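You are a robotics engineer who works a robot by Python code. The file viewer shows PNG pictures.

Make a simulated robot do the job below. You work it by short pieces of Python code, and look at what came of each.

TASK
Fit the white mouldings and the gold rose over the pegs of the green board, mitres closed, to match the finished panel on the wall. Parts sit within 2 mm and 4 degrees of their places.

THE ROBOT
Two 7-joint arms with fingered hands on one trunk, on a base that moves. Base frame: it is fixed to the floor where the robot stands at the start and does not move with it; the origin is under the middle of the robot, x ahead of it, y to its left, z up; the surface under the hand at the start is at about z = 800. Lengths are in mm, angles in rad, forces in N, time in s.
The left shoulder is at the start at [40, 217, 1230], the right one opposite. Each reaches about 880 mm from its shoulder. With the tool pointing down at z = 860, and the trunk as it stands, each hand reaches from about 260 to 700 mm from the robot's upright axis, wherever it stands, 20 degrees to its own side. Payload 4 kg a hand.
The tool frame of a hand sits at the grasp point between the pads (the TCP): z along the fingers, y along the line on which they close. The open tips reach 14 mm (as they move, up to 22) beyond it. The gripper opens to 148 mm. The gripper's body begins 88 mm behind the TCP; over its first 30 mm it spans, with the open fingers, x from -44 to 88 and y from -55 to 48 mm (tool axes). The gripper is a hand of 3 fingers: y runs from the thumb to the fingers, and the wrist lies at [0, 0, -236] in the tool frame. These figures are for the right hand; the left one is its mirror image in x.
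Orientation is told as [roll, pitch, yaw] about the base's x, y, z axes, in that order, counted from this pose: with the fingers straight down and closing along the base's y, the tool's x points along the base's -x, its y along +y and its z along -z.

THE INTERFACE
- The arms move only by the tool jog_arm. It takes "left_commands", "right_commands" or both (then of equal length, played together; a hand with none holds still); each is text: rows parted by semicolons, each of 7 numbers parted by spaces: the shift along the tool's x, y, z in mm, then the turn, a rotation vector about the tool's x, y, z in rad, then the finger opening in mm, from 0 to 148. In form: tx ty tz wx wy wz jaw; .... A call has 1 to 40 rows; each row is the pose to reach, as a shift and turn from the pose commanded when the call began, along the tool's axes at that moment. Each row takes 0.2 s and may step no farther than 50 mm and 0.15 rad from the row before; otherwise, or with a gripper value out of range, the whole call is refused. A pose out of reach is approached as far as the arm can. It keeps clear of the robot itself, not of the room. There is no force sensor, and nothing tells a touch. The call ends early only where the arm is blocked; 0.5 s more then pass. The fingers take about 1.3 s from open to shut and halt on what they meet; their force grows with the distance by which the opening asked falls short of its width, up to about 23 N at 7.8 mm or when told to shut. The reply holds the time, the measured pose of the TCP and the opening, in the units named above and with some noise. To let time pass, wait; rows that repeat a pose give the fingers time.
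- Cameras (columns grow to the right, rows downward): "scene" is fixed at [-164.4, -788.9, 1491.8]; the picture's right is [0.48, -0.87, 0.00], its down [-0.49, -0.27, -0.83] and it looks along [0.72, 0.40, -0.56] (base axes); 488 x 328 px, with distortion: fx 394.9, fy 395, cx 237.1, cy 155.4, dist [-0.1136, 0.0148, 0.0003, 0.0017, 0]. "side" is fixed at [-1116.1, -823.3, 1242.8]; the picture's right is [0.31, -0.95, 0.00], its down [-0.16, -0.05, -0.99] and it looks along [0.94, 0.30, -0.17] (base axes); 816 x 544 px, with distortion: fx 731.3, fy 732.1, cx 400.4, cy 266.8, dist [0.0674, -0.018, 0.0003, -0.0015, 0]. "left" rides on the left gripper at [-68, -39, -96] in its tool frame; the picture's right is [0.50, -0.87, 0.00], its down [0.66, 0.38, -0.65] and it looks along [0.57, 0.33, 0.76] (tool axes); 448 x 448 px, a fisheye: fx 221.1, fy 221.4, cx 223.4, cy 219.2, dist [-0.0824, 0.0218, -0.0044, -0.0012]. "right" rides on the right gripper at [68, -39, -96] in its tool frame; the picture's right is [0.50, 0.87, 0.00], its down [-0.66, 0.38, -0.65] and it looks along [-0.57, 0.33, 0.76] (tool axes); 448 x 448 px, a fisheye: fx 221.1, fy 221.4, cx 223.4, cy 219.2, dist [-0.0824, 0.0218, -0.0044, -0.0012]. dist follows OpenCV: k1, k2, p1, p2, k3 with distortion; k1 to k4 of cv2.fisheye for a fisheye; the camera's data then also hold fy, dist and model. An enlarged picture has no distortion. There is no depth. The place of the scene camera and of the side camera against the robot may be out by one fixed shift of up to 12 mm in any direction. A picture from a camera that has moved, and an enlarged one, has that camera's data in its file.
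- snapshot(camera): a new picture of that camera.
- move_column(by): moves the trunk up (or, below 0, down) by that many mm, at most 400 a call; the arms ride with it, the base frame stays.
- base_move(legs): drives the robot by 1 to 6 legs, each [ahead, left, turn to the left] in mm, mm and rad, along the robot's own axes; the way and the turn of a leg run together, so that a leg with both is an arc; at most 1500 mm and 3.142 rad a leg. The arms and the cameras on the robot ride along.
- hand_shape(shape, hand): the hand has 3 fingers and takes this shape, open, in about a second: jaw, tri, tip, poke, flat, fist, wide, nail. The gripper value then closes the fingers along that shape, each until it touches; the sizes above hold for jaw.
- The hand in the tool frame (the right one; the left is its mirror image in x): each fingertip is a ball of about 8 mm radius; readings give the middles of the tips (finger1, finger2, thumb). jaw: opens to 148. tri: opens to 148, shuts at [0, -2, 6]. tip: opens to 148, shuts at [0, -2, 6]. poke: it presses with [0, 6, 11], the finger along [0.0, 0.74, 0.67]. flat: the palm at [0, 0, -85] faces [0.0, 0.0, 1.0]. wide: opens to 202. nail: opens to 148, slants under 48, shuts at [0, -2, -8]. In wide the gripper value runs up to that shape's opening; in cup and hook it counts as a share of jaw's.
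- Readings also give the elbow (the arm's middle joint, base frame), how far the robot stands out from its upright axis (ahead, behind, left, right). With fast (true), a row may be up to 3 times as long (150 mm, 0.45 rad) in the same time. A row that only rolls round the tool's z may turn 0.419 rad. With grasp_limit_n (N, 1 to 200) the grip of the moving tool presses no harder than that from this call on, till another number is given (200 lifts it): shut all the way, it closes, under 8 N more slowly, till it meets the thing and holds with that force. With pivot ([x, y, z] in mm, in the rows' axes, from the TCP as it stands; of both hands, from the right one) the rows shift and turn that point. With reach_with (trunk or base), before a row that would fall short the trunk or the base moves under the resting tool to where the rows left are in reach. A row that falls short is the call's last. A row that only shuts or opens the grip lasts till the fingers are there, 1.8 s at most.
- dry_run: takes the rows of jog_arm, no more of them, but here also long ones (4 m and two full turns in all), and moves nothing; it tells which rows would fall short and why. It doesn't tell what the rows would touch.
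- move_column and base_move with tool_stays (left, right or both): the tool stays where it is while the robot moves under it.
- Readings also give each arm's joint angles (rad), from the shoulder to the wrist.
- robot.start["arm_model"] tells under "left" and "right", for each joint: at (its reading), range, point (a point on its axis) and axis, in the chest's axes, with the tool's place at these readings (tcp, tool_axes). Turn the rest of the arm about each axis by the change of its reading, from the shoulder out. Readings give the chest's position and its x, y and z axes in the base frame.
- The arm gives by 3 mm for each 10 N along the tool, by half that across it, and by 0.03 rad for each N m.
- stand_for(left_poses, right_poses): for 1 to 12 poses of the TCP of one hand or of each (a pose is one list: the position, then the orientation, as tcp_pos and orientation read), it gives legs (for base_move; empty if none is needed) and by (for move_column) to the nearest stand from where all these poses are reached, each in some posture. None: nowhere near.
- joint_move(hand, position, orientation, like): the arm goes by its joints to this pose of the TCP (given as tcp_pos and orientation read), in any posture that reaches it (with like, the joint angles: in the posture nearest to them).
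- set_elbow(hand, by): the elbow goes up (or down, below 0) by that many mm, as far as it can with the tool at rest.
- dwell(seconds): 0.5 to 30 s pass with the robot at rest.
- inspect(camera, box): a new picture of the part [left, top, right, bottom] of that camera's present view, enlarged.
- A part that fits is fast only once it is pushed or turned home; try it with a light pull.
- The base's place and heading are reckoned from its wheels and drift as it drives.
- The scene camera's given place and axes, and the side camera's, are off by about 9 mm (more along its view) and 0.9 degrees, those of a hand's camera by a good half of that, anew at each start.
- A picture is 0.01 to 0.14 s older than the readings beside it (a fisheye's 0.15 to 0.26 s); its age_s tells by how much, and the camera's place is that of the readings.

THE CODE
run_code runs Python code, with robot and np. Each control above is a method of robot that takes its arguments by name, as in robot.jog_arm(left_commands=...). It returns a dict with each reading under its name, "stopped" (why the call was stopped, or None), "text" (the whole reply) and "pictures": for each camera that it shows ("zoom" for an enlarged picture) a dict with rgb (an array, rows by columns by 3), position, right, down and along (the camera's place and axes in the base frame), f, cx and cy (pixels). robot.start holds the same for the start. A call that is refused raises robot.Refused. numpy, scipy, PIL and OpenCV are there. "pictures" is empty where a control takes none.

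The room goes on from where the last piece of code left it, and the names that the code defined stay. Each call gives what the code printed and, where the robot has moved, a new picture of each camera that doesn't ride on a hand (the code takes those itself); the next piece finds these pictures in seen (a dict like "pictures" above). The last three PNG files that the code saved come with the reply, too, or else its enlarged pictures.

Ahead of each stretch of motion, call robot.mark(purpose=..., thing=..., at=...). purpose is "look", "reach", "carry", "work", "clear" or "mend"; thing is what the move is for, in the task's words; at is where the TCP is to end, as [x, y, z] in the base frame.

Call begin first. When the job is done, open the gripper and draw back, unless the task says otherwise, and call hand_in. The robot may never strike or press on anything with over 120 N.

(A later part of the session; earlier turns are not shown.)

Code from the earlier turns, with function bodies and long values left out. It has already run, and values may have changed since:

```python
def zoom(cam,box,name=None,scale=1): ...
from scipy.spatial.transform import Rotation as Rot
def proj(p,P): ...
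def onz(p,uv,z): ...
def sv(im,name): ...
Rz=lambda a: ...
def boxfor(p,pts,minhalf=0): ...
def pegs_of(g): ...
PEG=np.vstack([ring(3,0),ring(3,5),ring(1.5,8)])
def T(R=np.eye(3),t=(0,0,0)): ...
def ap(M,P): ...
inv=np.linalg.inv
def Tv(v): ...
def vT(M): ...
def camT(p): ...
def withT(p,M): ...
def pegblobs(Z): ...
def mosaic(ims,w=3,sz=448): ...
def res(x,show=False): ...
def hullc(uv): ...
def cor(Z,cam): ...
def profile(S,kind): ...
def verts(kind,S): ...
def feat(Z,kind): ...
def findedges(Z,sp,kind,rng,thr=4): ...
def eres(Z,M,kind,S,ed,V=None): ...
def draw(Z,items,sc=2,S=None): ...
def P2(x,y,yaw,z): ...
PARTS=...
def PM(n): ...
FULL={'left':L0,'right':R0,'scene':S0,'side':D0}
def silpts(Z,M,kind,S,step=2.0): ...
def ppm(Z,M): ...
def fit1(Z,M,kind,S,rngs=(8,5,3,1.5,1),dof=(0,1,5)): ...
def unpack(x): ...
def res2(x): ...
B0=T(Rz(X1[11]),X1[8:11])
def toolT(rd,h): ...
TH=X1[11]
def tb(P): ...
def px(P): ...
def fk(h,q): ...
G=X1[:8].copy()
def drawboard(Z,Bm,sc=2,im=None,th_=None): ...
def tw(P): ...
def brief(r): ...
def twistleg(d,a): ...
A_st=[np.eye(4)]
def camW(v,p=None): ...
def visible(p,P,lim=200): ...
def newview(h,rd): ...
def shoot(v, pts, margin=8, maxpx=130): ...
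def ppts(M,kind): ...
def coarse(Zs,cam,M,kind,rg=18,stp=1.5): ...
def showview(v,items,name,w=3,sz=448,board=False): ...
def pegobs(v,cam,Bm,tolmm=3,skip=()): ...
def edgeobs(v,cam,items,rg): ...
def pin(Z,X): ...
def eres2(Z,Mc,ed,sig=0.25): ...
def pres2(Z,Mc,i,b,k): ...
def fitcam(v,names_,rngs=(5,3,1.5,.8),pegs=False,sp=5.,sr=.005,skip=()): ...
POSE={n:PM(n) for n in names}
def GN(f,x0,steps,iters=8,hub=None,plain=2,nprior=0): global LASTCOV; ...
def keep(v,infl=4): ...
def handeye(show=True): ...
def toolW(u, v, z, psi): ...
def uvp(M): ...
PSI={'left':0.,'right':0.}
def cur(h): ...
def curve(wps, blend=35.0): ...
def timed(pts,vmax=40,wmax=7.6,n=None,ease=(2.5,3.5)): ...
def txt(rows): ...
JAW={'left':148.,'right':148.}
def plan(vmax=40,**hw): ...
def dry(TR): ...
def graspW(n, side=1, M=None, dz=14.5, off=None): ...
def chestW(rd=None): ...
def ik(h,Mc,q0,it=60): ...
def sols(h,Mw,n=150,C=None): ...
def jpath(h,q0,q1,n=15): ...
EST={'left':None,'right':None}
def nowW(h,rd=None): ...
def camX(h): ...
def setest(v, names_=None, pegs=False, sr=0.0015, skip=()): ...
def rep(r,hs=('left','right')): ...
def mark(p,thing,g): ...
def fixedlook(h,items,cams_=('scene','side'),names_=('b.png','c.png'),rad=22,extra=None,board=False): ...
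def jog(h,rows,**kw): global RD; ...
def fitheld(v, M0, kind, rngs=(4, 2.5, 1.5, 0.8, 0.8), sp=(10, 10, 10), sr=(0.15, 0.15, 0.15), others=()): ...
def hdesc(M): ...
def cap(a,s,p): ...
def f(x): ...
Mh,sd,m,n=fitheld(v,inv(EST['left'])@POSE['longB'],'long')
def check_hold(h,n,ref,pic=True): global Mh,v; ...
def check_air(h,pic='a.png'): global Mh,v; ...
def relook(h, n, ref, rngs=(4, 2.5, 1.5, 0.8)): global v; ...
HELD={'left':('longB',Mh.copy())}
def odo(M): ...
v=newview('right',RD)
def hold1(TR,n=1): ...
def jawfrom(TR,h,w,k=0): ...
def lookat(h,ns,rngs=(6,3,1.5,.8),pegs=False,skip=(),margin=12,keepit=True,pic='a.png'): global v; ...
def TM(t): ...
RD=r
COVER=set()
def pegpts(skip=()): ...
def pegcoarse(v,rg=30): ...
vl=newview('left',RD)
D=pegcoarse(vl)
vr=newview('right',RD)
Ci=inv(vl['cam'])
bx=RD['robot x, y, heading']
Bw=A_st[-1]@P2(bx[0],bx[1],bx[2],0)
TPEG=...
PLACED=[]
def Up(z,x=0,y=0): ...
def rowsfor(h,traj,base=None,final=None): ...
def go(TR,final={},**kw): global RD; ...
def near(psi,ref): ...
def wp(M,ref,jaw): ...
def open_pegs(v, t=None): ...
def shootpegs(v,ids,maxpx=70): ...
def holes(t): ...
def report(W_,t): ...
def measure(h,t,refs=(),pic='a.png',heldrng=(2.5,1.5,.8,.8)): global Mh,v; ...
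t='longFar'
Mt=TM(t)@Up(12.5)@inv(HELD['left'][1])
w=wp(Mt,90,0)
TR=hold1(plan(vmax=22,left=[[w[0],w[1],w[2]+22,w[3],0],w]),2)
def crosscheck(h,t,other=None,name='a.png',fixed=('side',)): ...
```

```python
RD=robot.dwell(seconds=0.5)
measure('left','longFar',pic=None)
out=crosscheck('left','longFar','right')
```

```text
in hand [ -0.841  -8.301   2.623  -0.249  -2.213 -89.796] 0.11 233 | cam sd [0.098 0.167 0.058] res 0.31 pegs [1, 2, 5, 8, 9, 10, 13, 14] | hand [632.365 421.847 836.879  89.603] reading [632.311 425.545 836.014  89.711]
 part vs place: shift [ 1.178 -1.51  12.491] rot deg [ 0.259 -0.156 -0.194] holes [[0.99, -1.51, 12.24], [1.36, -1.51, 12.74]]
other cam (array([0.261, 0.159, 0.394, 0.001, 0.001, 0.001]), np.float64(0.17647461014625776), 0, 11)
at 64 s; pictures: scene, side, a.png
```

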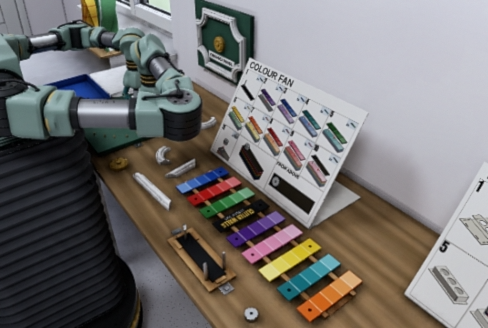

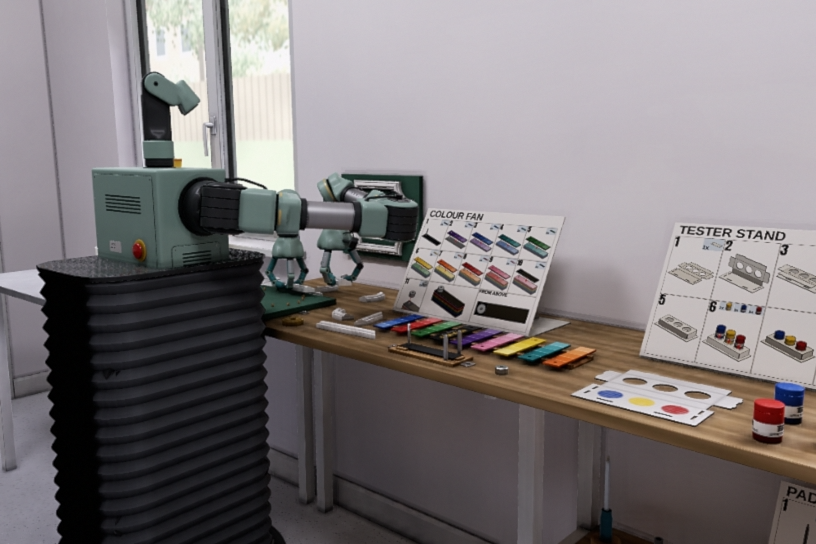

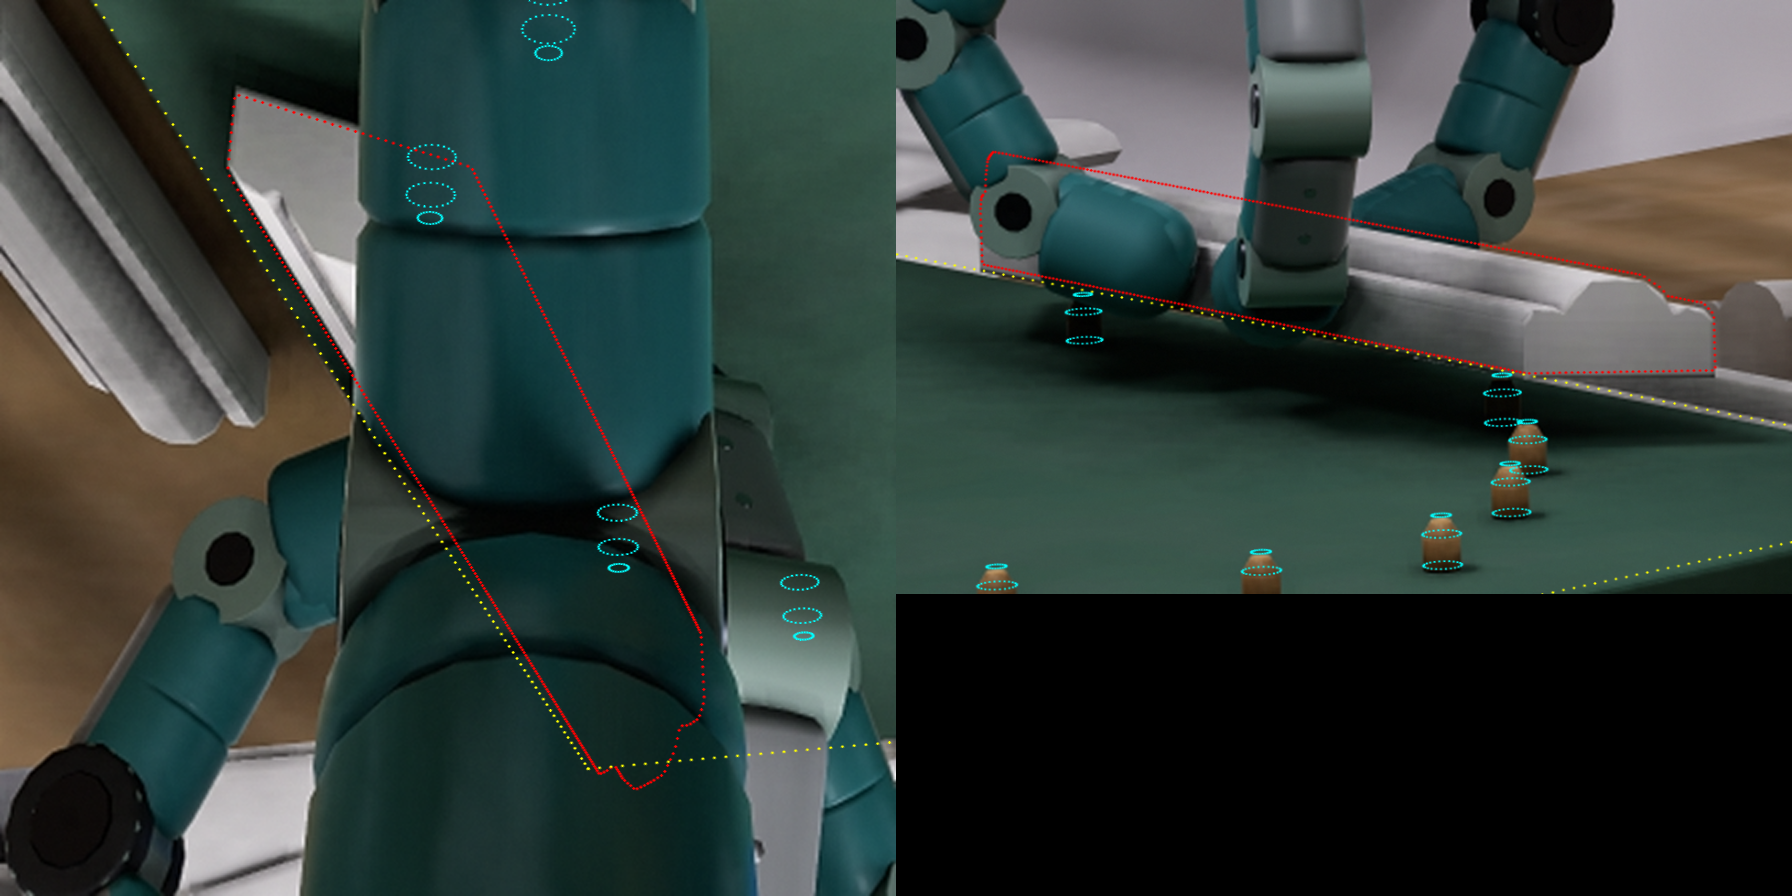

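```python
def steps(h,Ms,jaw,hold=3,**kw):
    # rows straight to these tool poses (world), from the present estimate
    M0=nowW(h); rows=[np.r_[vT(inv(M0)@M),jaw] for M in Ms]; rows+=[rows[-1]]*hold
    return jog(h,rows,**kw)
def deeper(h,Mh_,f):
    c=camX(h)[:3,3]; M=Mh_.copy(); M[:3,3]=c+(M[:3,3]-c)*(1+f); return M
Mc=deeper('left',HELD['left'][1],.005); report(EST['left']@Mc,'longFar')
steps('left',[TM(t)@Up(z)@inv(Mc) for z in(11.3,10.2,9.6)],0)
measure('left','longFar',pic=None); Mc=deeper('left',HELD['left'][1],.005); report(EST['left']@Mc,'longFar');
```

```text
part vs place: shift [ 1.022 -1.859 11.966] rot deg [ 0.259 -0.156 -0.194] holes [[0.84, -1.86, 11.72], [1.21, -1.86, 12.22]]
t 66.2 stopped None chest z 1106.2
  left [631.121 422.951 833.984  89.603] read [741.4, 140.8, 829.9] [0.033, -0.008, 1.158] w 26.4 q [1.396, 0.529, -1.447, 1.815, -2.363, 2.037, 0.578] elbow [ 524.  680. 1060.] tips [[-16.6, 10.5, -9.2], [16.1, 9.6, -8.9], [0.5, -23.9, -7.5]]
in hand [ -0.841  -8.3     2.615  -0.24   -2.195 -89.798] 0.11 232 | cam sd [0.096 0.189 0.068] res 0.27 pegs [2, 4, 5, 8, 9, 10, 13, 14] | hand [631.527 422.418 834.736  89.601] reading [631.073 426.644 833.114  89.711]
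 part vs place: shift [ 0.341 -0.938 10.365] rot deg [ 0.325 -0.195 -0.199] holes [[0.15, -0.94, 10.05], [0.53, -0.94, 10.68]]
 part vs place: shift [ 0.186 -1.286  9.84 ] rot deg [ 0.325 -0.195 -0.199] holes [[-0.0, -1.28, 9.53], [0.38, -1.29, 10.15]]
at 66 s; pictures: scene, side, 355_zoom.png, 356_zoom.png, 357_zoom.png
```

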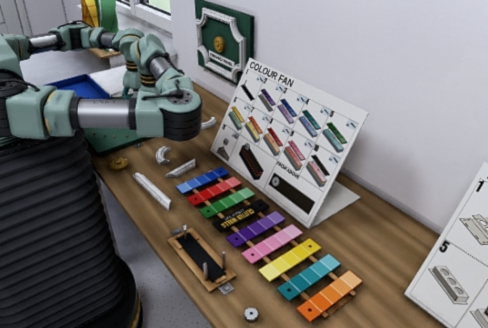

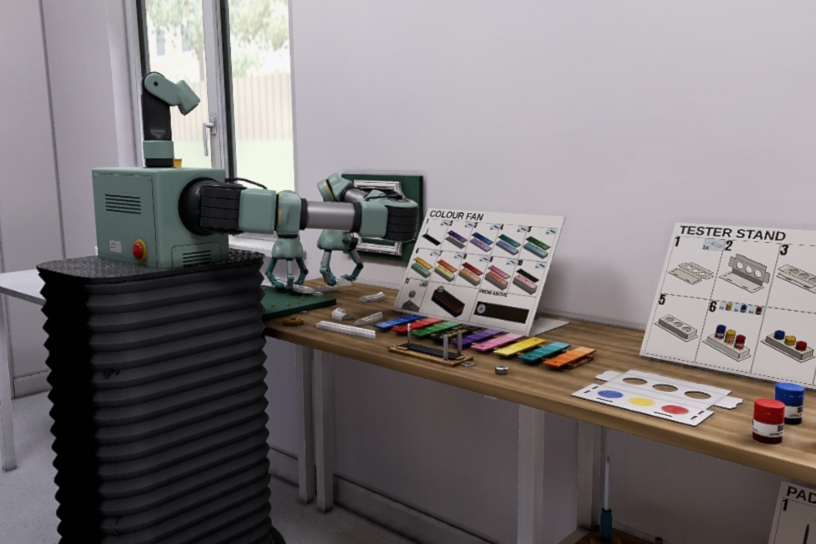

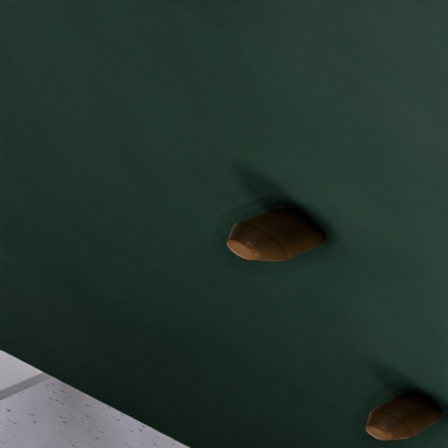

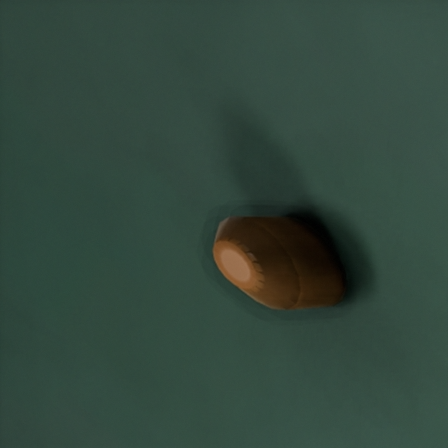

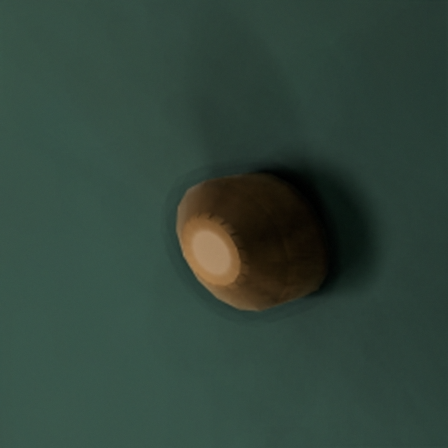

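```python
mark('work','long white moulding, down over its pegs',uvp(TM(t)@inv(Mc)))
steps('left',[TM(t)@Up(z)@inv(Mc) for z in(9.4,8.5,7,5,3,1,-0.8)],0)
measure('left','longFar'); Mc=deeper('left',HELD['left'][1],.005); report(EST['left']@Mc,'longFar')
out=crosscheck('left','longFar','right','b.png')
```

```text
t 68.3 stopped None chest z 1106.2
  left [631.967 423.394 825.237  90.003] read [742.2, 141.5, 820.4] [0.042, 0.001, 1.165] w 26.3 q [1.374, 0.531, -1.445, 1.806, -2.367, 2.018, 0.583] elbow [ 522.  684. 1050.] tips [[-16.6, 10.5, -9.2], [16.1, 9.6, -8.9], [0.5, -23.9, -7.5]]
in hand [ -1.144  -8.254   2.641  -0.201  -2.409 -90.014] 0.21 178 | cam sd [0.095 0.146 0.058] res 0.56 pegs [1, 2, 4, 5, 8, 9, 10, 13, 14] | hand [631.247 422.951 824.664  90.143] reading [631.53  427.604 823.614  90.112]
 part vs place: shift [-0.014 -0.046  0.207] rot deg [-0.083 -0.018  0.129] holes [[0.11, -0.05, 0.29], [-0.14, -0.05, 0.13]]
 part vs place: shift [-0.17  -0.398 -0.315] rot deg [-0.083 -0.018  0.129] holes [[-0.05, -0.4, -0.24], [-0.29, -0.4, -0.39]]
other cam (array([0.273, 0.173, 0.43 , 0.001, 0.001, 0.001]), np.float64(0.12831009769195786), 0, 10)
at 68 s; pictures: scene, side, a.png, b.png
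```

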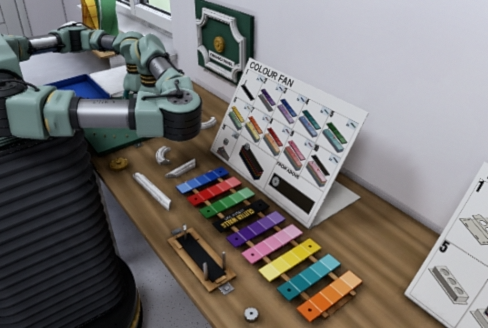

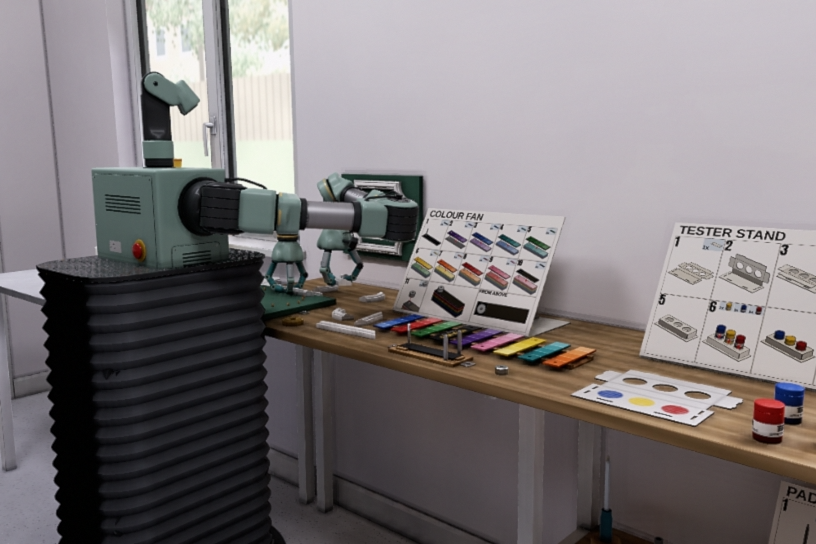

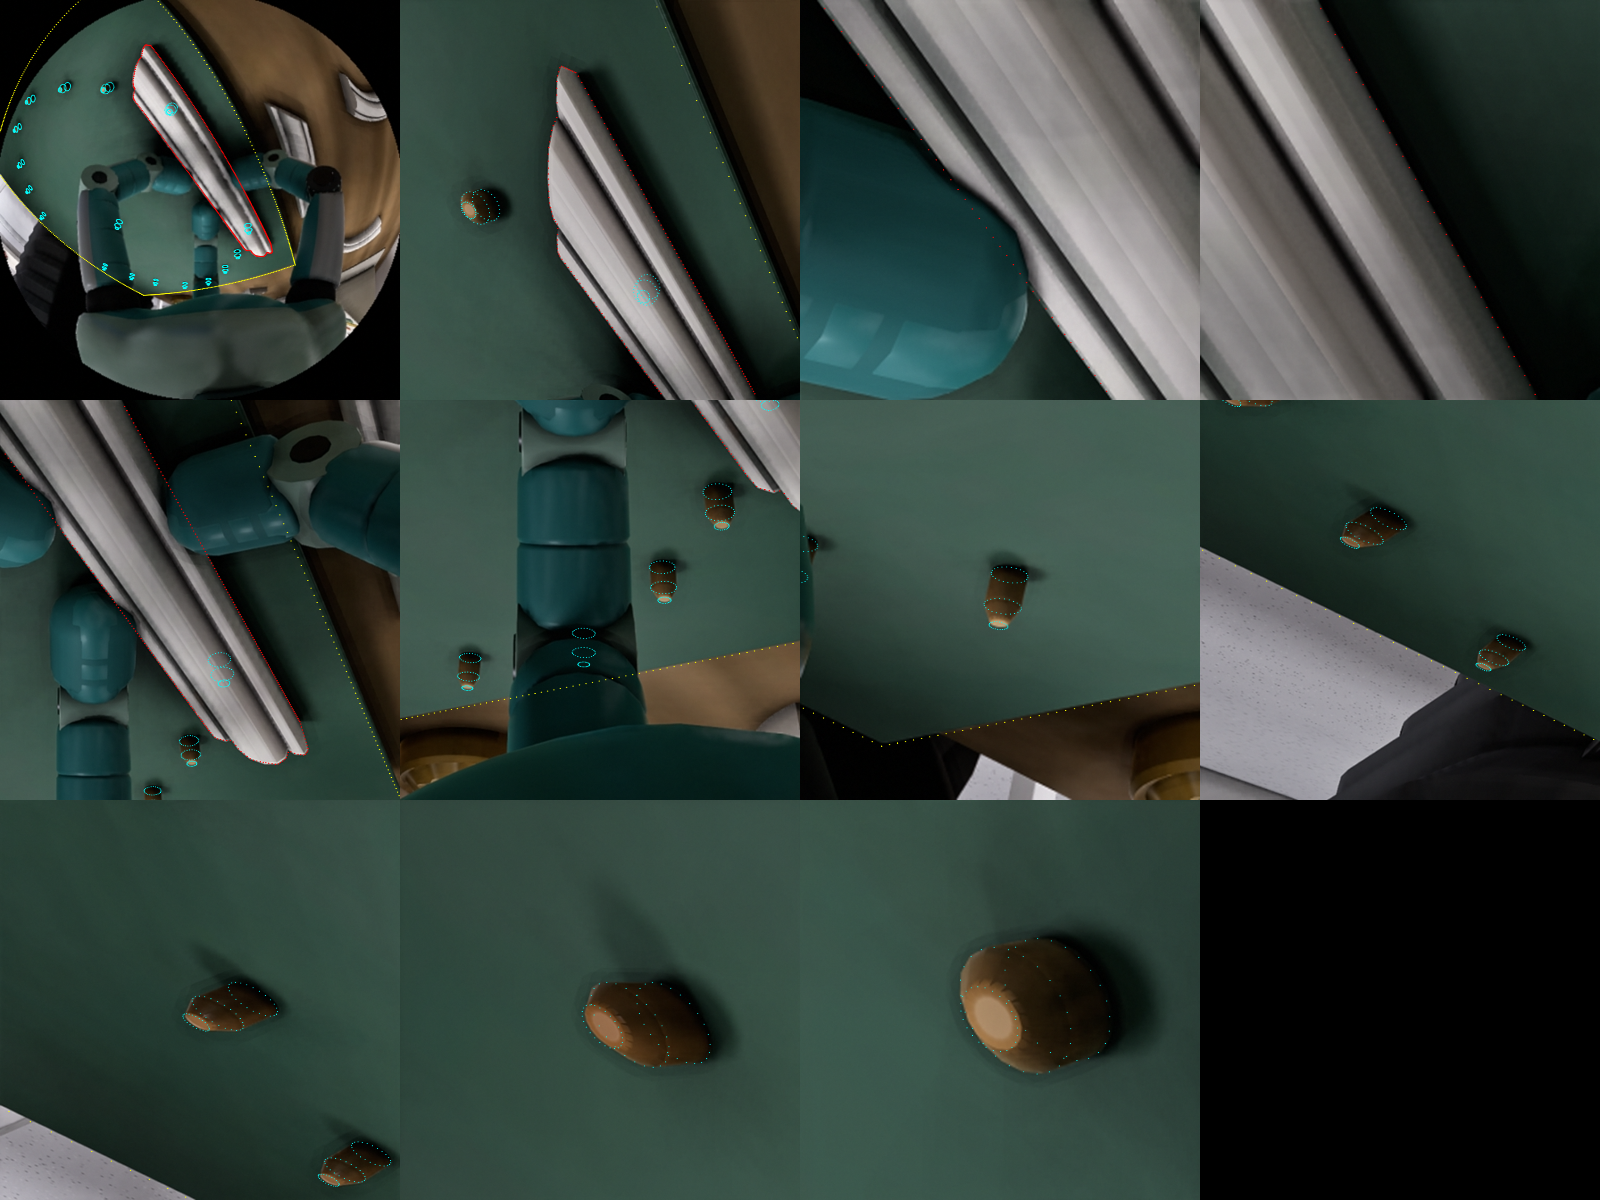

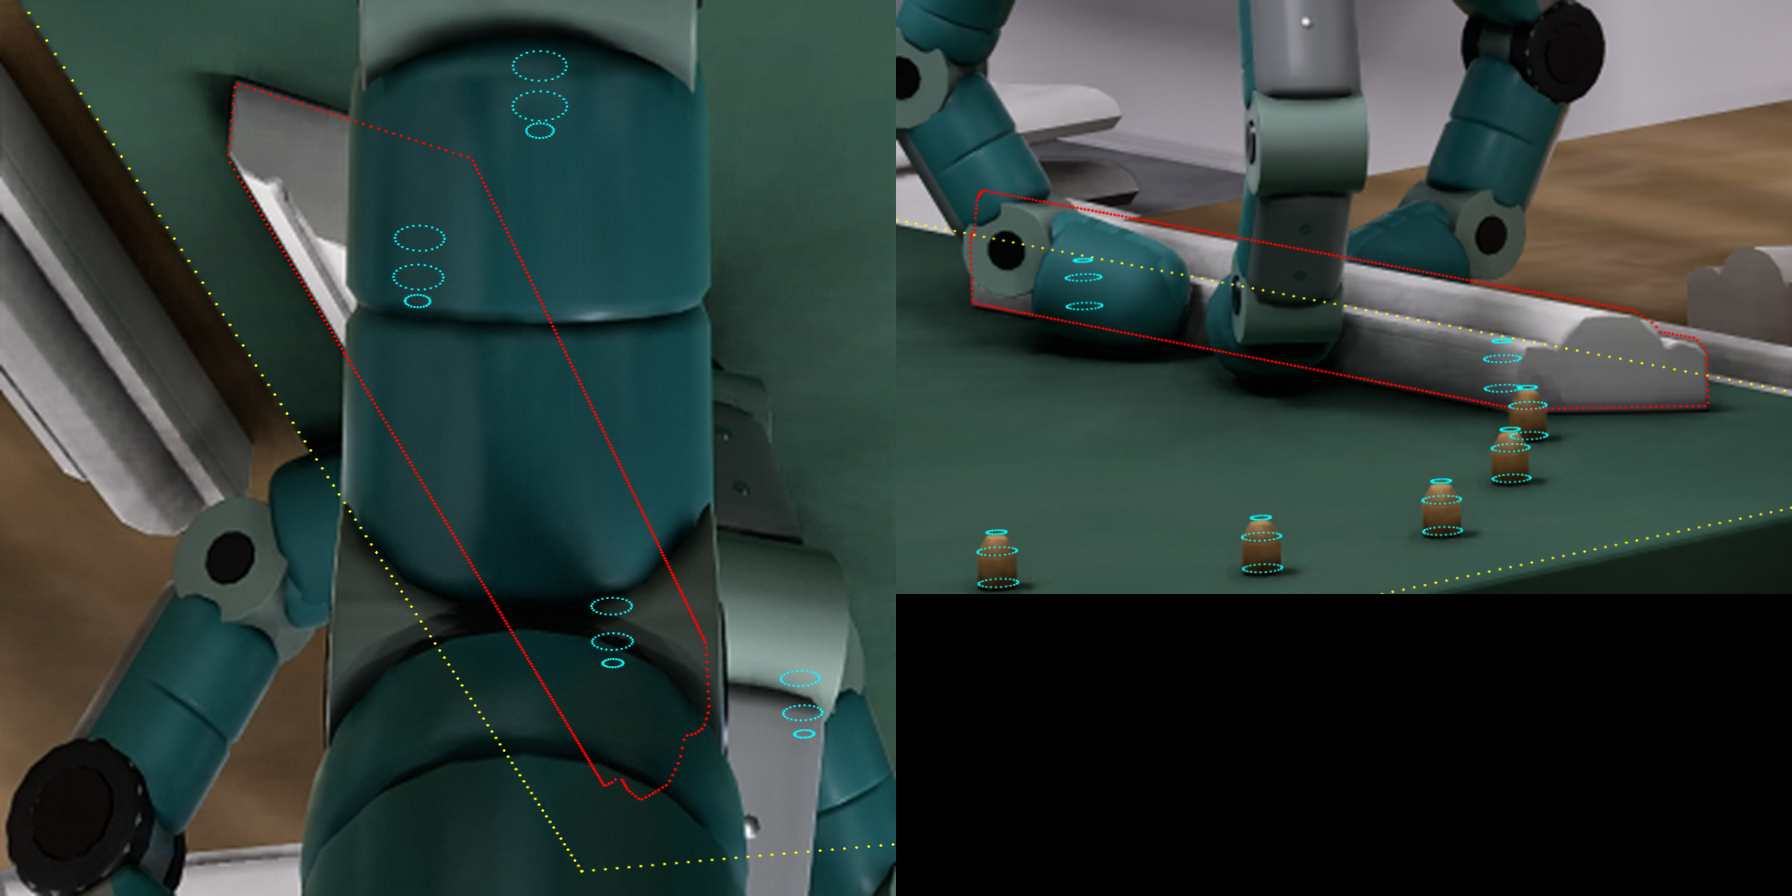

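```python
jog('left',[[0,0,z,0,0,0,0] for z in(2,4,4,4,1,-2,-3.2,-3.2,-3.2,-3.2)])
measure('left','longFar',pic=None);
```

```text
t 70.4 stopped None chest z 1106.2
  left [632.047 422.856 826.764  90.143] read [742.9, 141.1, 822.5] [0.042, 0.001, 1.165] w 26.3 q [1.379, 0.532, -1.445, 1.808, -2.363, 2.021, 0.583] elbow [ 522.  681. 1053.] tips [[-16.6, 10.5, -9.2], [16.1, 9.6, -8.9], [0.5, -23.9, -7.5]]
in hand [ -1.108  -8.238   1.118   0.086  -1.804 -90.16 ] 0.12 226 | cam sd [0.089 0.143 0.055] res 0.45 pegs [1, 2, 4, 5, 8, 9, 10, 13, 14] | hand [631.16  422.724 826.243  90.133] reading [632.332 427.514 825.714  90.112]
 part vs place: shift [-0.054 -0.313  3.307] rot deg [ 0.224  0.601 -0.027] holes [[-0.08, -0.31, 3.09], [-0.03, -0.31, 3.52]]
at 70 s; pictures: scene, side, 385_zoom.png, 386_zoom.png, 387_zoom.png
```

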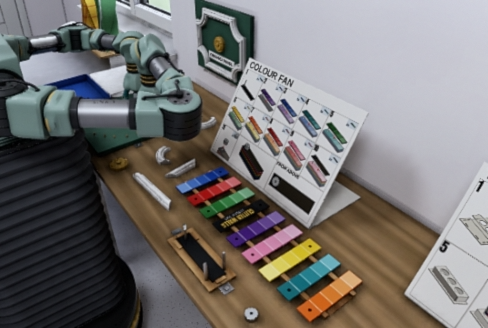

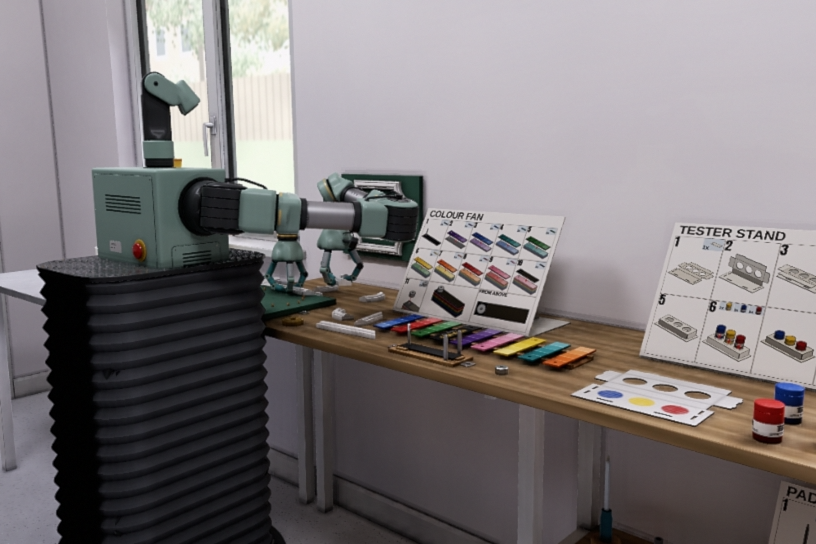

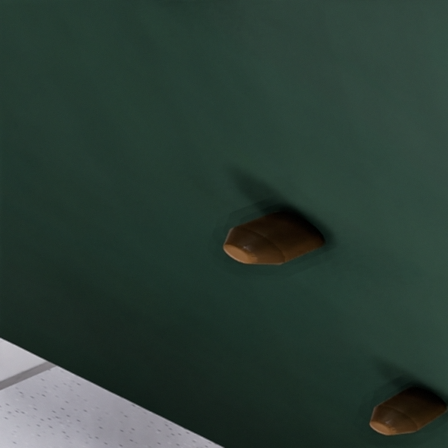

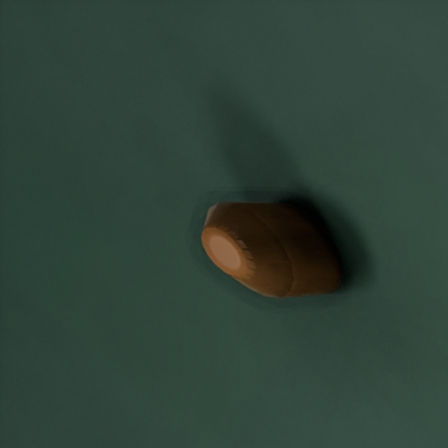

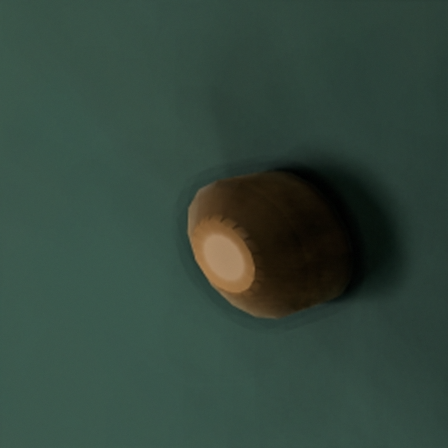

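```python
Mh=HELD['left'][1]; seat=TM(t)@inv(Mh)
steps('left',[TM(t)@Up(z)@inv(Mh) for z in(1.5,-0.6)],0,hold=1)
M0=nowW('left'); flat=toolW(*uvp(seat))
def rel(M,jaw,M0=None): return np.r_[vT(inv(nowW('left') if M0 is None else M0)@M),jaw]
def at(dy,z): M=flat@Tv([0,dy,0,0,0,0]); M[2,3]=B0[2,3]+z; return M
jog('left',[rel(M0,42),rel(M0,42),rel(at(0,10),42),rel(at(-4,21),42),rel(at(-6.3,22),0),rel(at(-6.3,22),0),rel(at(-6.3,22),0),rel(at(-6.3,17),0),rel(at(-6.3,12),0),rel(at(-6.3,7),0),rel(at(-6.3,7),0),rel(at(-6.3,7),0)])
CMDL=at(-6.3,7)
fixedlook('left',[(TM(t),'long')],cams_=('side',),rad=35)
```

```text
t 71.2 stopped None chest z 1106.2
  left [631.371 422.497 823.643  90.19 ] read [743.0, 140.8, 819.9] [0.033, 0.008, 1.166] w 26.3 q [1.368, 0.538, -1.442, 1.817, -2.37, 2.007, 0.592] elbow [ 520.  684. 1049.] tips [[-16.6, 10.5, -9.2], [16.1, 9.6, -8.9], [0.5, -23.9, -7.5]]
t 74.9 stopped None chest z 1106.4
  left [633.447 421.937 835.341  90.133] read [744.7, 139.5, 831.6] [-0.005, 0.003, 1.165] w 12.0 q [1.391, 0.539, -1.443, 1.829, -2.382, 2.007, 0.602] elbow [ 518.  685. 1054.] tips [[-7.1, 7.9, -8.4], [8.8, 8.0, -8.8], [0.4, -15.5, -7.9]]
at 75 s; pictures: scene, side, b.png
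```

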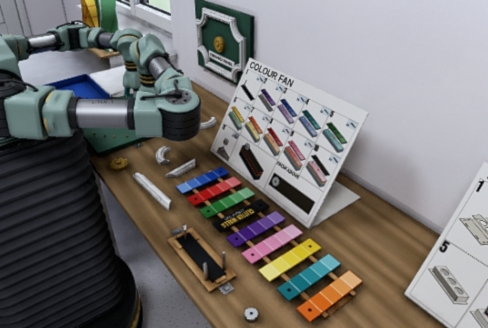

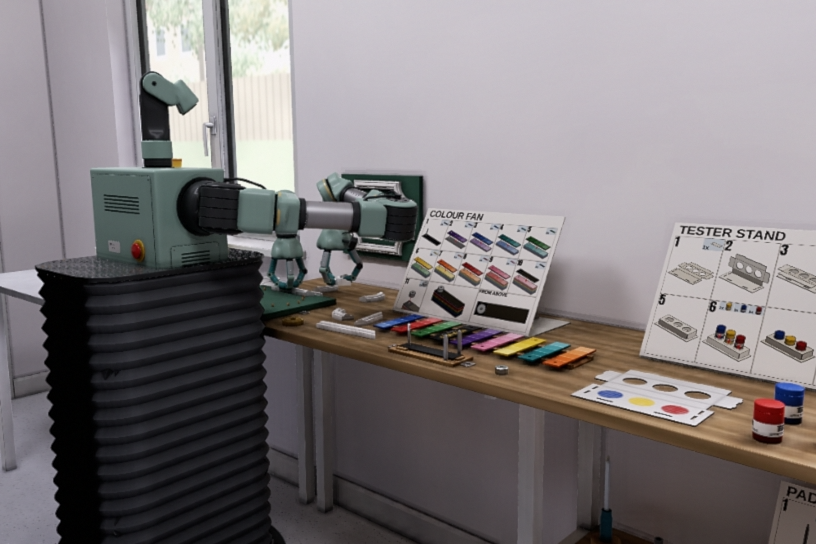

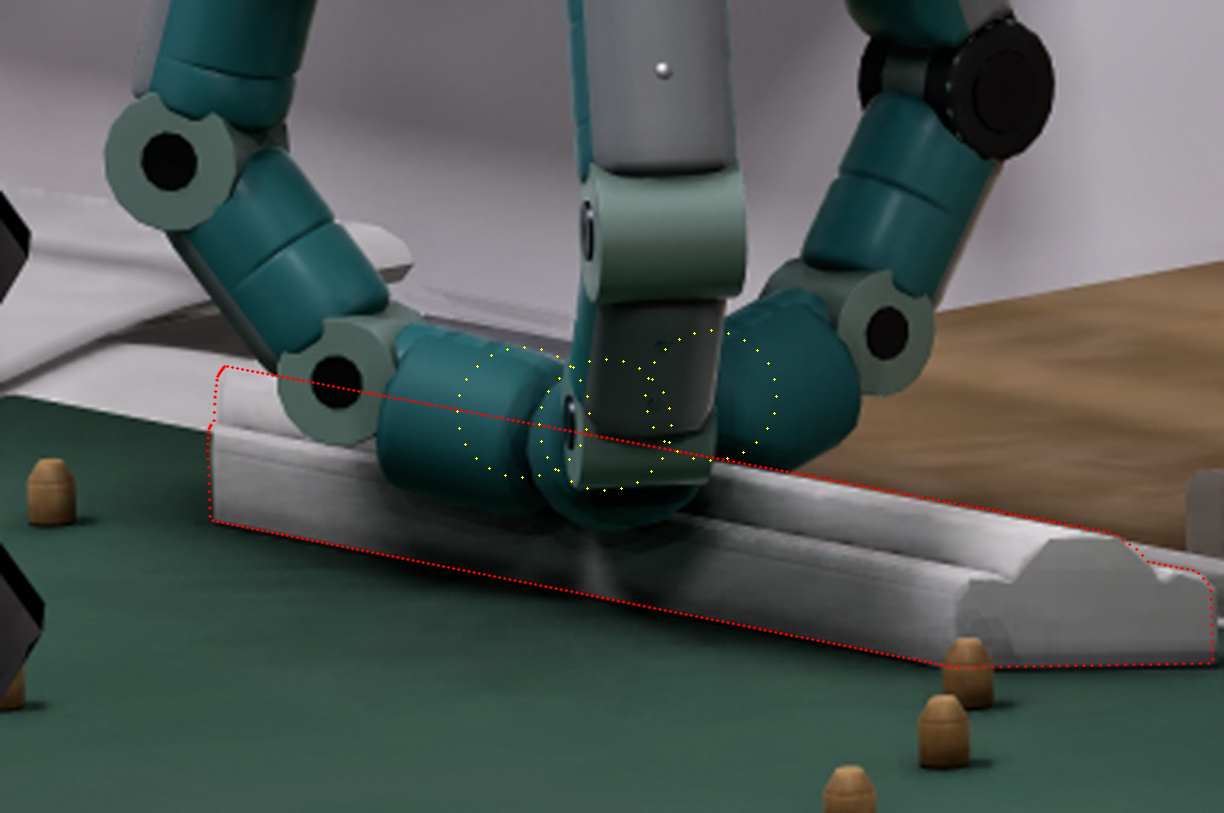

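```python
R_=lambda M,j: rel(M,j,CMDL)
jog('left',[R_(at(-6.3,14),20),R_(at(-4,22),44),R_(at(0,22),44),R_(at(0,22),44),R_(at(0,12),44),R_(at(0,5),44),R_(at(0,2),44),R_(at(0,2),44),R_(at(0,2),0),R_(at(0,3.5),0),R_(at(0,5.5),0),R_(at(0,5.5),0),R_(at(0,5.5),0),R_(at(0,5.5),0)])
HELD['left']=('longB',inv(nowW('left'))@TM(t)@Up(1.5))
measure('left','longFar',pic=None,heldrng=(4,2.5,1.5,.8,.8)); fixedlook('left',[(TM(t),'long')],cams_=('side',),rad=35)
```

```text
t 78.7 stopped None chest z 1106.8
  left [629.612 422.274 825.842  90.133] read [741.3, 141.3, 822.1] [-0.004, 0.001, 1.165] w 22.9 q [1.377, 0.548, -1.45, 1.857, -2.393, 1.997, 0.625] elbow [ 520.  688. 1048.] tips [[-12.4, 9.1, -9.2], [13.3, 9.0, -8.6], [0.5, -23.9, -8.2]]
in hand [ -0.271  -8.833   1.398  -1.581  -0.077 -89.805] 0.19 231 | cam sd [0.095 0.163 0.061] res 0.35 pegs [1, 2, 5, 8, 9, 13, 14] | hand [630.902 424.25  826.103  90.105] reading [630.783 427.063 825.314  90.112]
 part vs place: shift [0.345 0.368 3.266] rot deg [-1.658 -0.324  0.297] holes [[0.63, 0.39, 4.86], [0.06, 0.34, 1.67]]
at 79 s; pictures: scene, side, b.png
```

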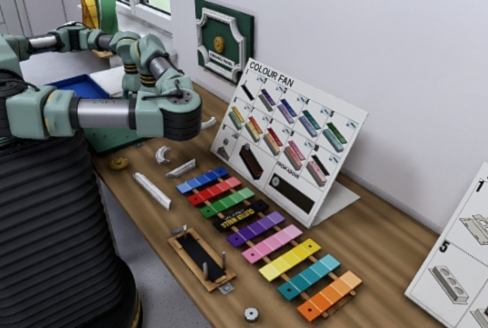

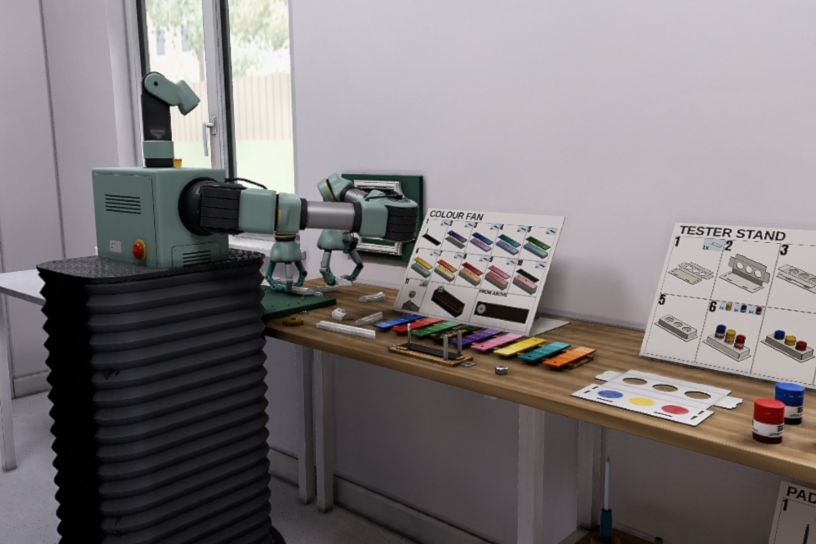

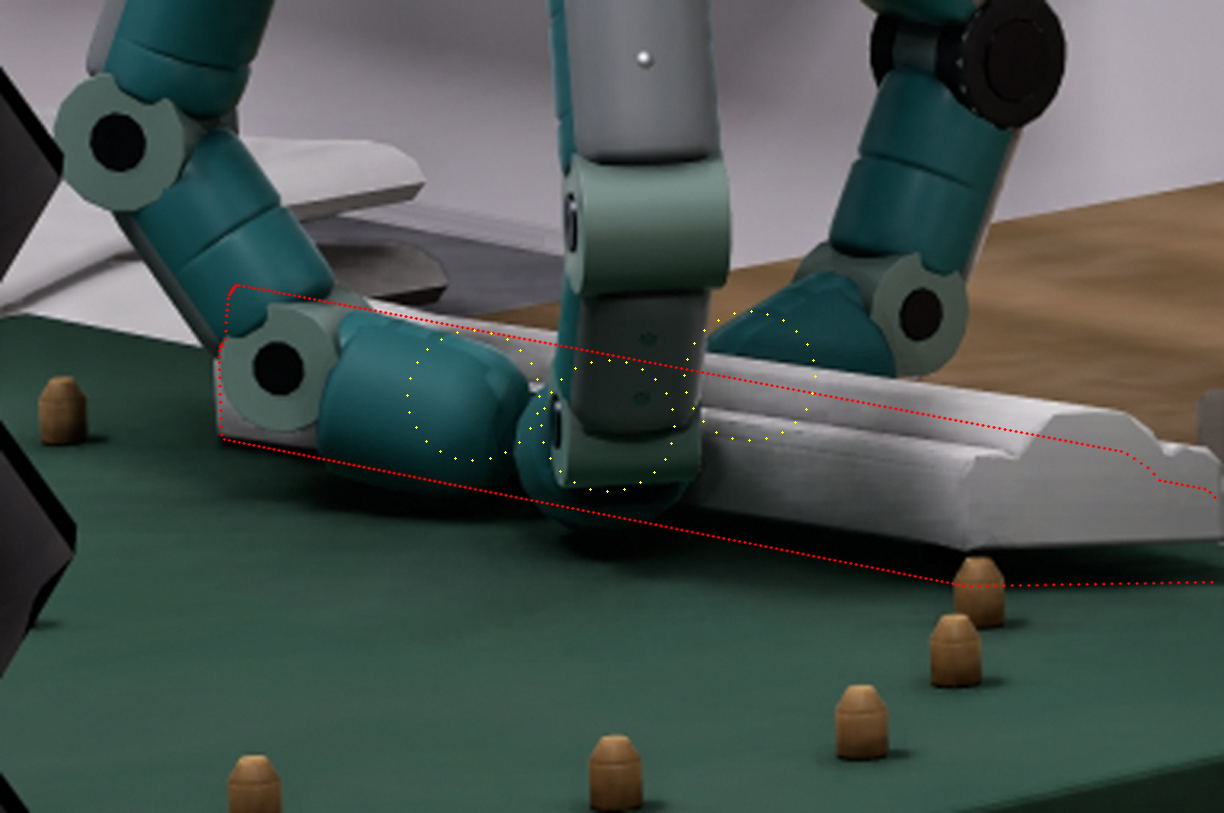

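```python
jog('left',[[0,0,z,0,0,0,0] for z in(2,4,5,5,5,5)])
measure('left','longFar',pic=None,heldrng=(4,2.5,1.5,.8,.8)); fixedlook('left',[(TM(t),'long')],cams_=('side',),rad=35)
```

```text
t 80.0 stopped None chest z 1106.1
  left [631.267 425.169 824.003  89.991] read [742.0, 142.0, 820.0] [-0.005, 0.003, 1.163] w 22.0 q [1.37, 0.548, -1.452, 1.855, -2.396, 1.99, 0.627] elbow [ 515.  684. 1050.] tips [[-12.4, 9.1, -9.2], [11.7, 9.1, -9.5], [0.5, -23.9, -8.2]]
in hand [ -0.565  -8.985   1.718  -0.058   0.35  -89.589] 0.18 214 | cam sd [0.086 0.138 0.057] res 0.35 pegs [1, 2, 4, 5, 8, 9, 10, 13, 14] | hand [630.651 423.886 823.41   90.071] reading [631.148 427.984 823.214  89.998]
 part vs place: shift [0.248 0.293 0.258] rot deg [-0.131  0.079  0.482] holes [[0.71, 0.29, 0.38], [-0.22, 0.29, 0.13]]
at 80 s; pictures: scene, side, b.png
```

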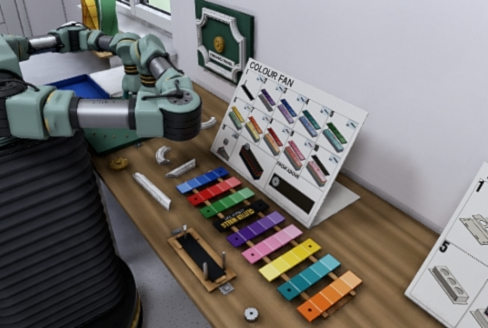

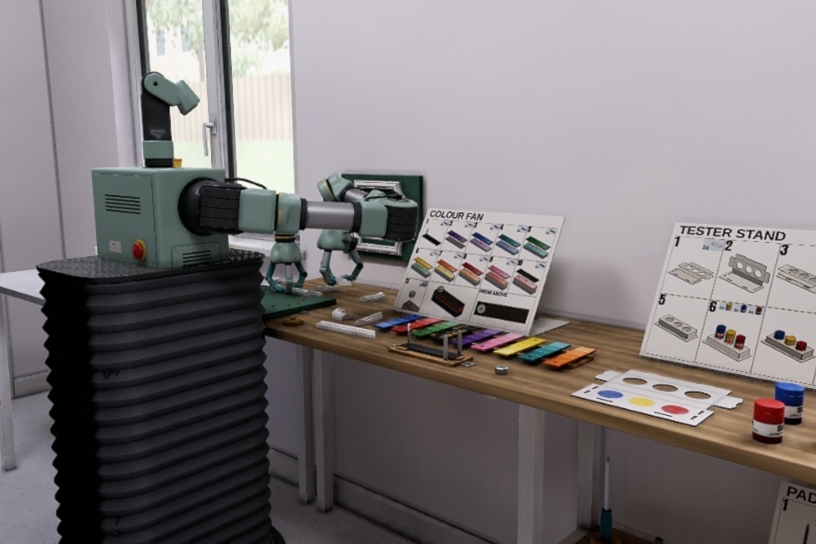

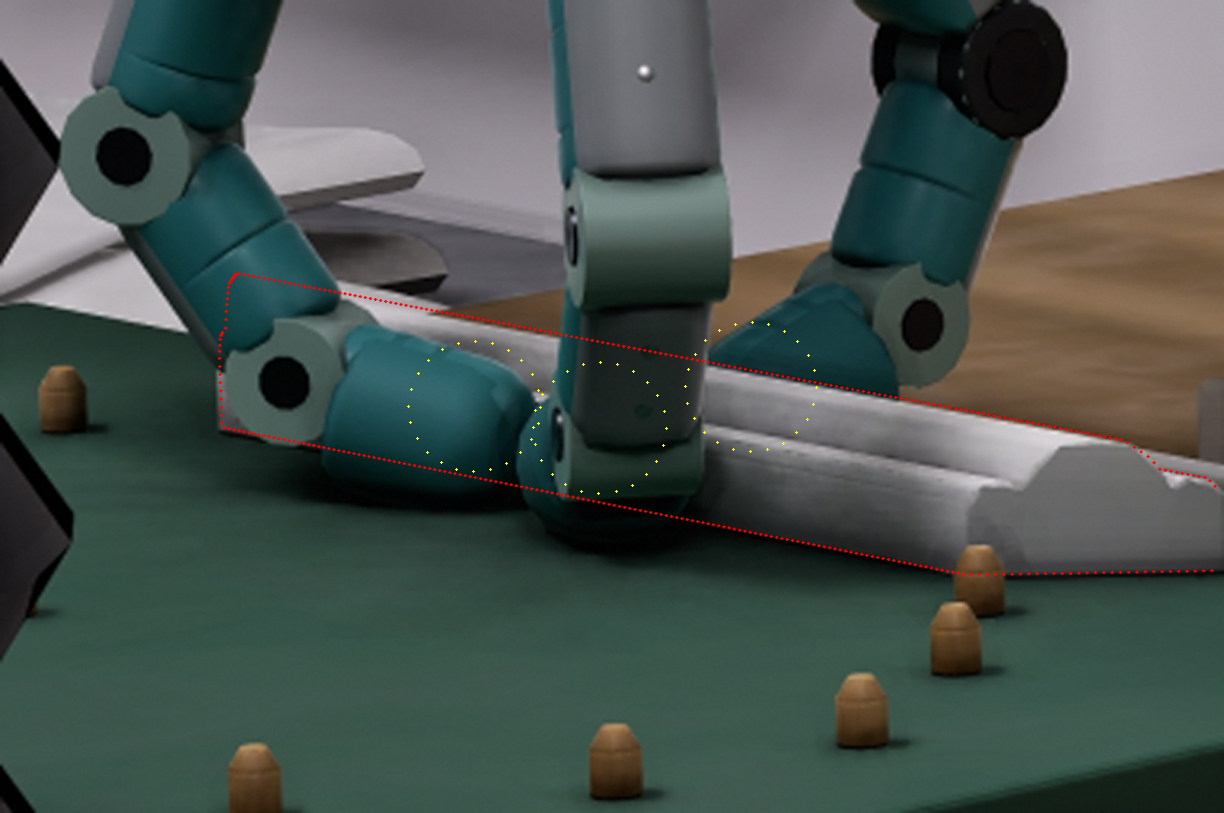

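```python
def placed(h,t):
    n,M=HELD.pop(h); W_=EST[h]@M; Dm=inv(TM(t))@W_
    POSE[n]=TM(t)@P2(Dm[0,3],Dm[1,3],np.arctan2(Dm[1,0],Dm[0,0]),0); PLACED.append(n); COVER.update(TPEG[t]); WHERE[n]=t
WHERE={}
def letgo(h,thing,w=42,up=26):
    mark('clear',thing,cur(h)+[0,0,up,0]); jog(h,[[0,0,0,0,0,0,w]])
placed('left','longFar'); letgo('left','long white moulding')
g=graspW('arcB',off=6.5,dz=1.0); g[3]=near(g[3],179); c=cur('left')
t='arcFR'; Mt=TM(t)@Up(13,0,-4)@inv(HELD['right'][1]); w=wp(Mt,45,0); cr=cur('right')
TR=plan(vmax=24,left=[[c[0],c[1],c[2]+42,c[3],42],[g[0],g[1],g[2]+72,g[3],46],[g[0],g[1],g[2]+40,g[3],46]],right=[[w[0]-5,w[1]-30,w[2]+30,w[3],0],[w[0],w[1],w[2]+16,w[3],0],w])
TR['left'][:,4]=[42]*4+[46]*(len(TR['left'])-4); print(np.round(np.c_[TR['left'],TR['right']])); TR=hold1(TR,3); dry(TR)
```

```text
t 81.7 stopped None chest z 1106.7
  left [629.583 424.844 821.212  90.185] read [741.4, 143.3, 817.8] [-0.005, 0.001, 1.165] w 39.9 q [1.367, 0.548, -1.452, 1.855, -2.398, 1.988, 0.628] elbow [ 516.  687. 1048.] tips [[-21.5, 13.7, -10.0], [21.6, 11.9, -10.0], [0.9, -30.1, -8.5]]
[[630. 425. 826.  90.  42. 576. 160. 890.  47.   0.]
 [630. 425. 840.  90.  42. 577. 168. 889.  47.   0.]
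 [638. 424. 858.  95.  42. 578. 181. 887.  47.   0.]
 [651. 424. 864. 102.  42. 579. 194. 884.  47.   0.]
 [665. 423. 866. 109.  46. 580. 207. 882.  47.   0.]
 [678. 422. 867. 117.  46. 581. 220. 879.  48.   0.]
 [692. 422. 868. 124.  46. 583. 233. 877.  48.   0.]
 [705. 421. 869. 132.  46. 584. 247. 874.  48.   0.]
 [718. 420. 870. 139.  46. 585. 260. 872.  48.   0.]
 [732. 419. 871. 146.  46. 586. 273. 869.  48.   0.]
 [745. 419. 872. 154.  46. 588. 286. 866.  48.   0.]
 [759. 418. 873. 161.  46. 589. 299. 863.  48.   0.]
 [772. 417. 873. 169.  46. 591. 312. 858.  48.   0.]
 [785. 416. 870. 176.  46. 593. 322. 851.  48.   0.]
 [791. 416. 857. 179.  46. 593. 326. 843.  48.   0.]
 [791. 416. 847. 179.  46. 593. 326. 837.  48.   0.]
 [791. 416. 844. 179.  46. 593. 326. 835.  48.   0.]]
20 rows: every row is in reach
left fingertips at the last pose, as now bent (base frame): [[862.0, 68.0, 850.0], [901.0, 50.0, 850.0], [900.0, 97.0, 848.0]]
right fingertips at the last pose, as now bent (base frame): [[649.0, 67.0, 840.0], [679.0, 79.0, 840.0], [679.0, 44.0, 839.0]]
at 82 s; pictures: scene, side
```

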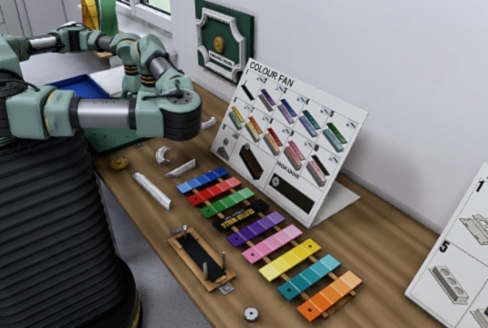

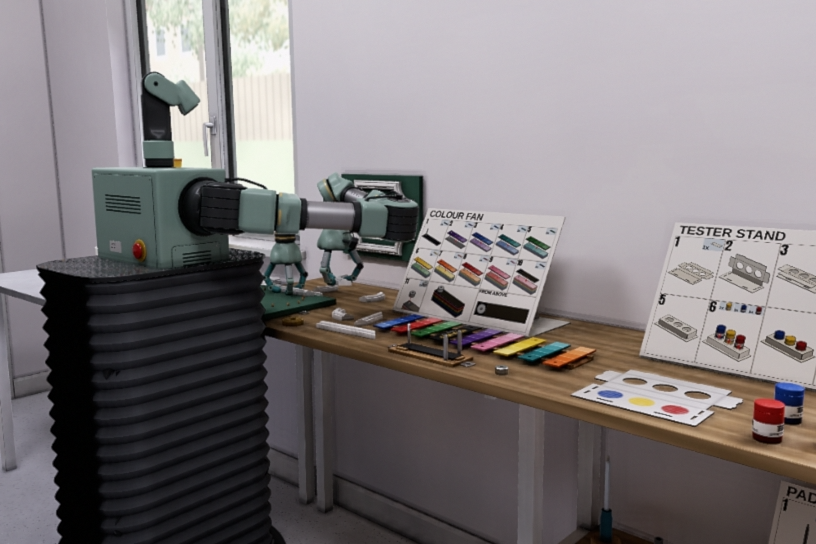

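```python
mark('carry','curved white moulding, to the far right corner',uvp(TM(t)@inv(HELD['right'][1])))
go(TR,final={'right':Mt})
measure('right',t);
```

```text
t 85.8 stopped None chest z 1108.0
  left [793.327 415.675 843.153 178.823] read [888.0, 69.8, 839.8] [0.005, -0.006, 2.712] w 46.7 q [1.424, 0.223, -1.326, 0.955, -2.489, 2.037, 1.56] elbow [ 557.  572. 1066.] tips [[-27.2, 14.6, -8.5], [26.6, 15.0, -8.0], [-1.1, -31.1, -8.1]]
  right [593.539 326.272 835.403  48.078] read [670.1, 65.3, 831.2] [0.013, 0.0, 0.431] w 26.1 q [1.365, 0.188, -1.433, 1.766, -2.459, 2.094, 1.583] elbow [ 558.   50. 1045.] tips [[16.9, 9.8, -9.0], [-14.5, 9.3, -9.6], [0.0, -23.3, -8.3]]
  miss left [ 1.88  -0.49  -0.88  -0.266]
  miss right [ 0.114 -0.222  0.327 -0.217]
in hand [ -1.484  -7.044   0.456  -1.086  -0.518 -93.364] 0.21 106 | cam sd [0.121 0.148 0.131] res 0.17 pegs [3, 4, 5, 6, 7, 11, 12, 13, 16] | hand [594.488 326.539 835.068  48.03 ] reading [595.559 329.06  834.414  48.057]
 part vs place: shift [ 0.623 -3.326 13.049] rot deg [-0.981  0.231 -0.331] holes [[0.72, -3.34, 12.75], [0.53, -3.34, 13.33]]
at 86 s; pictures: scene, side, a.png
```

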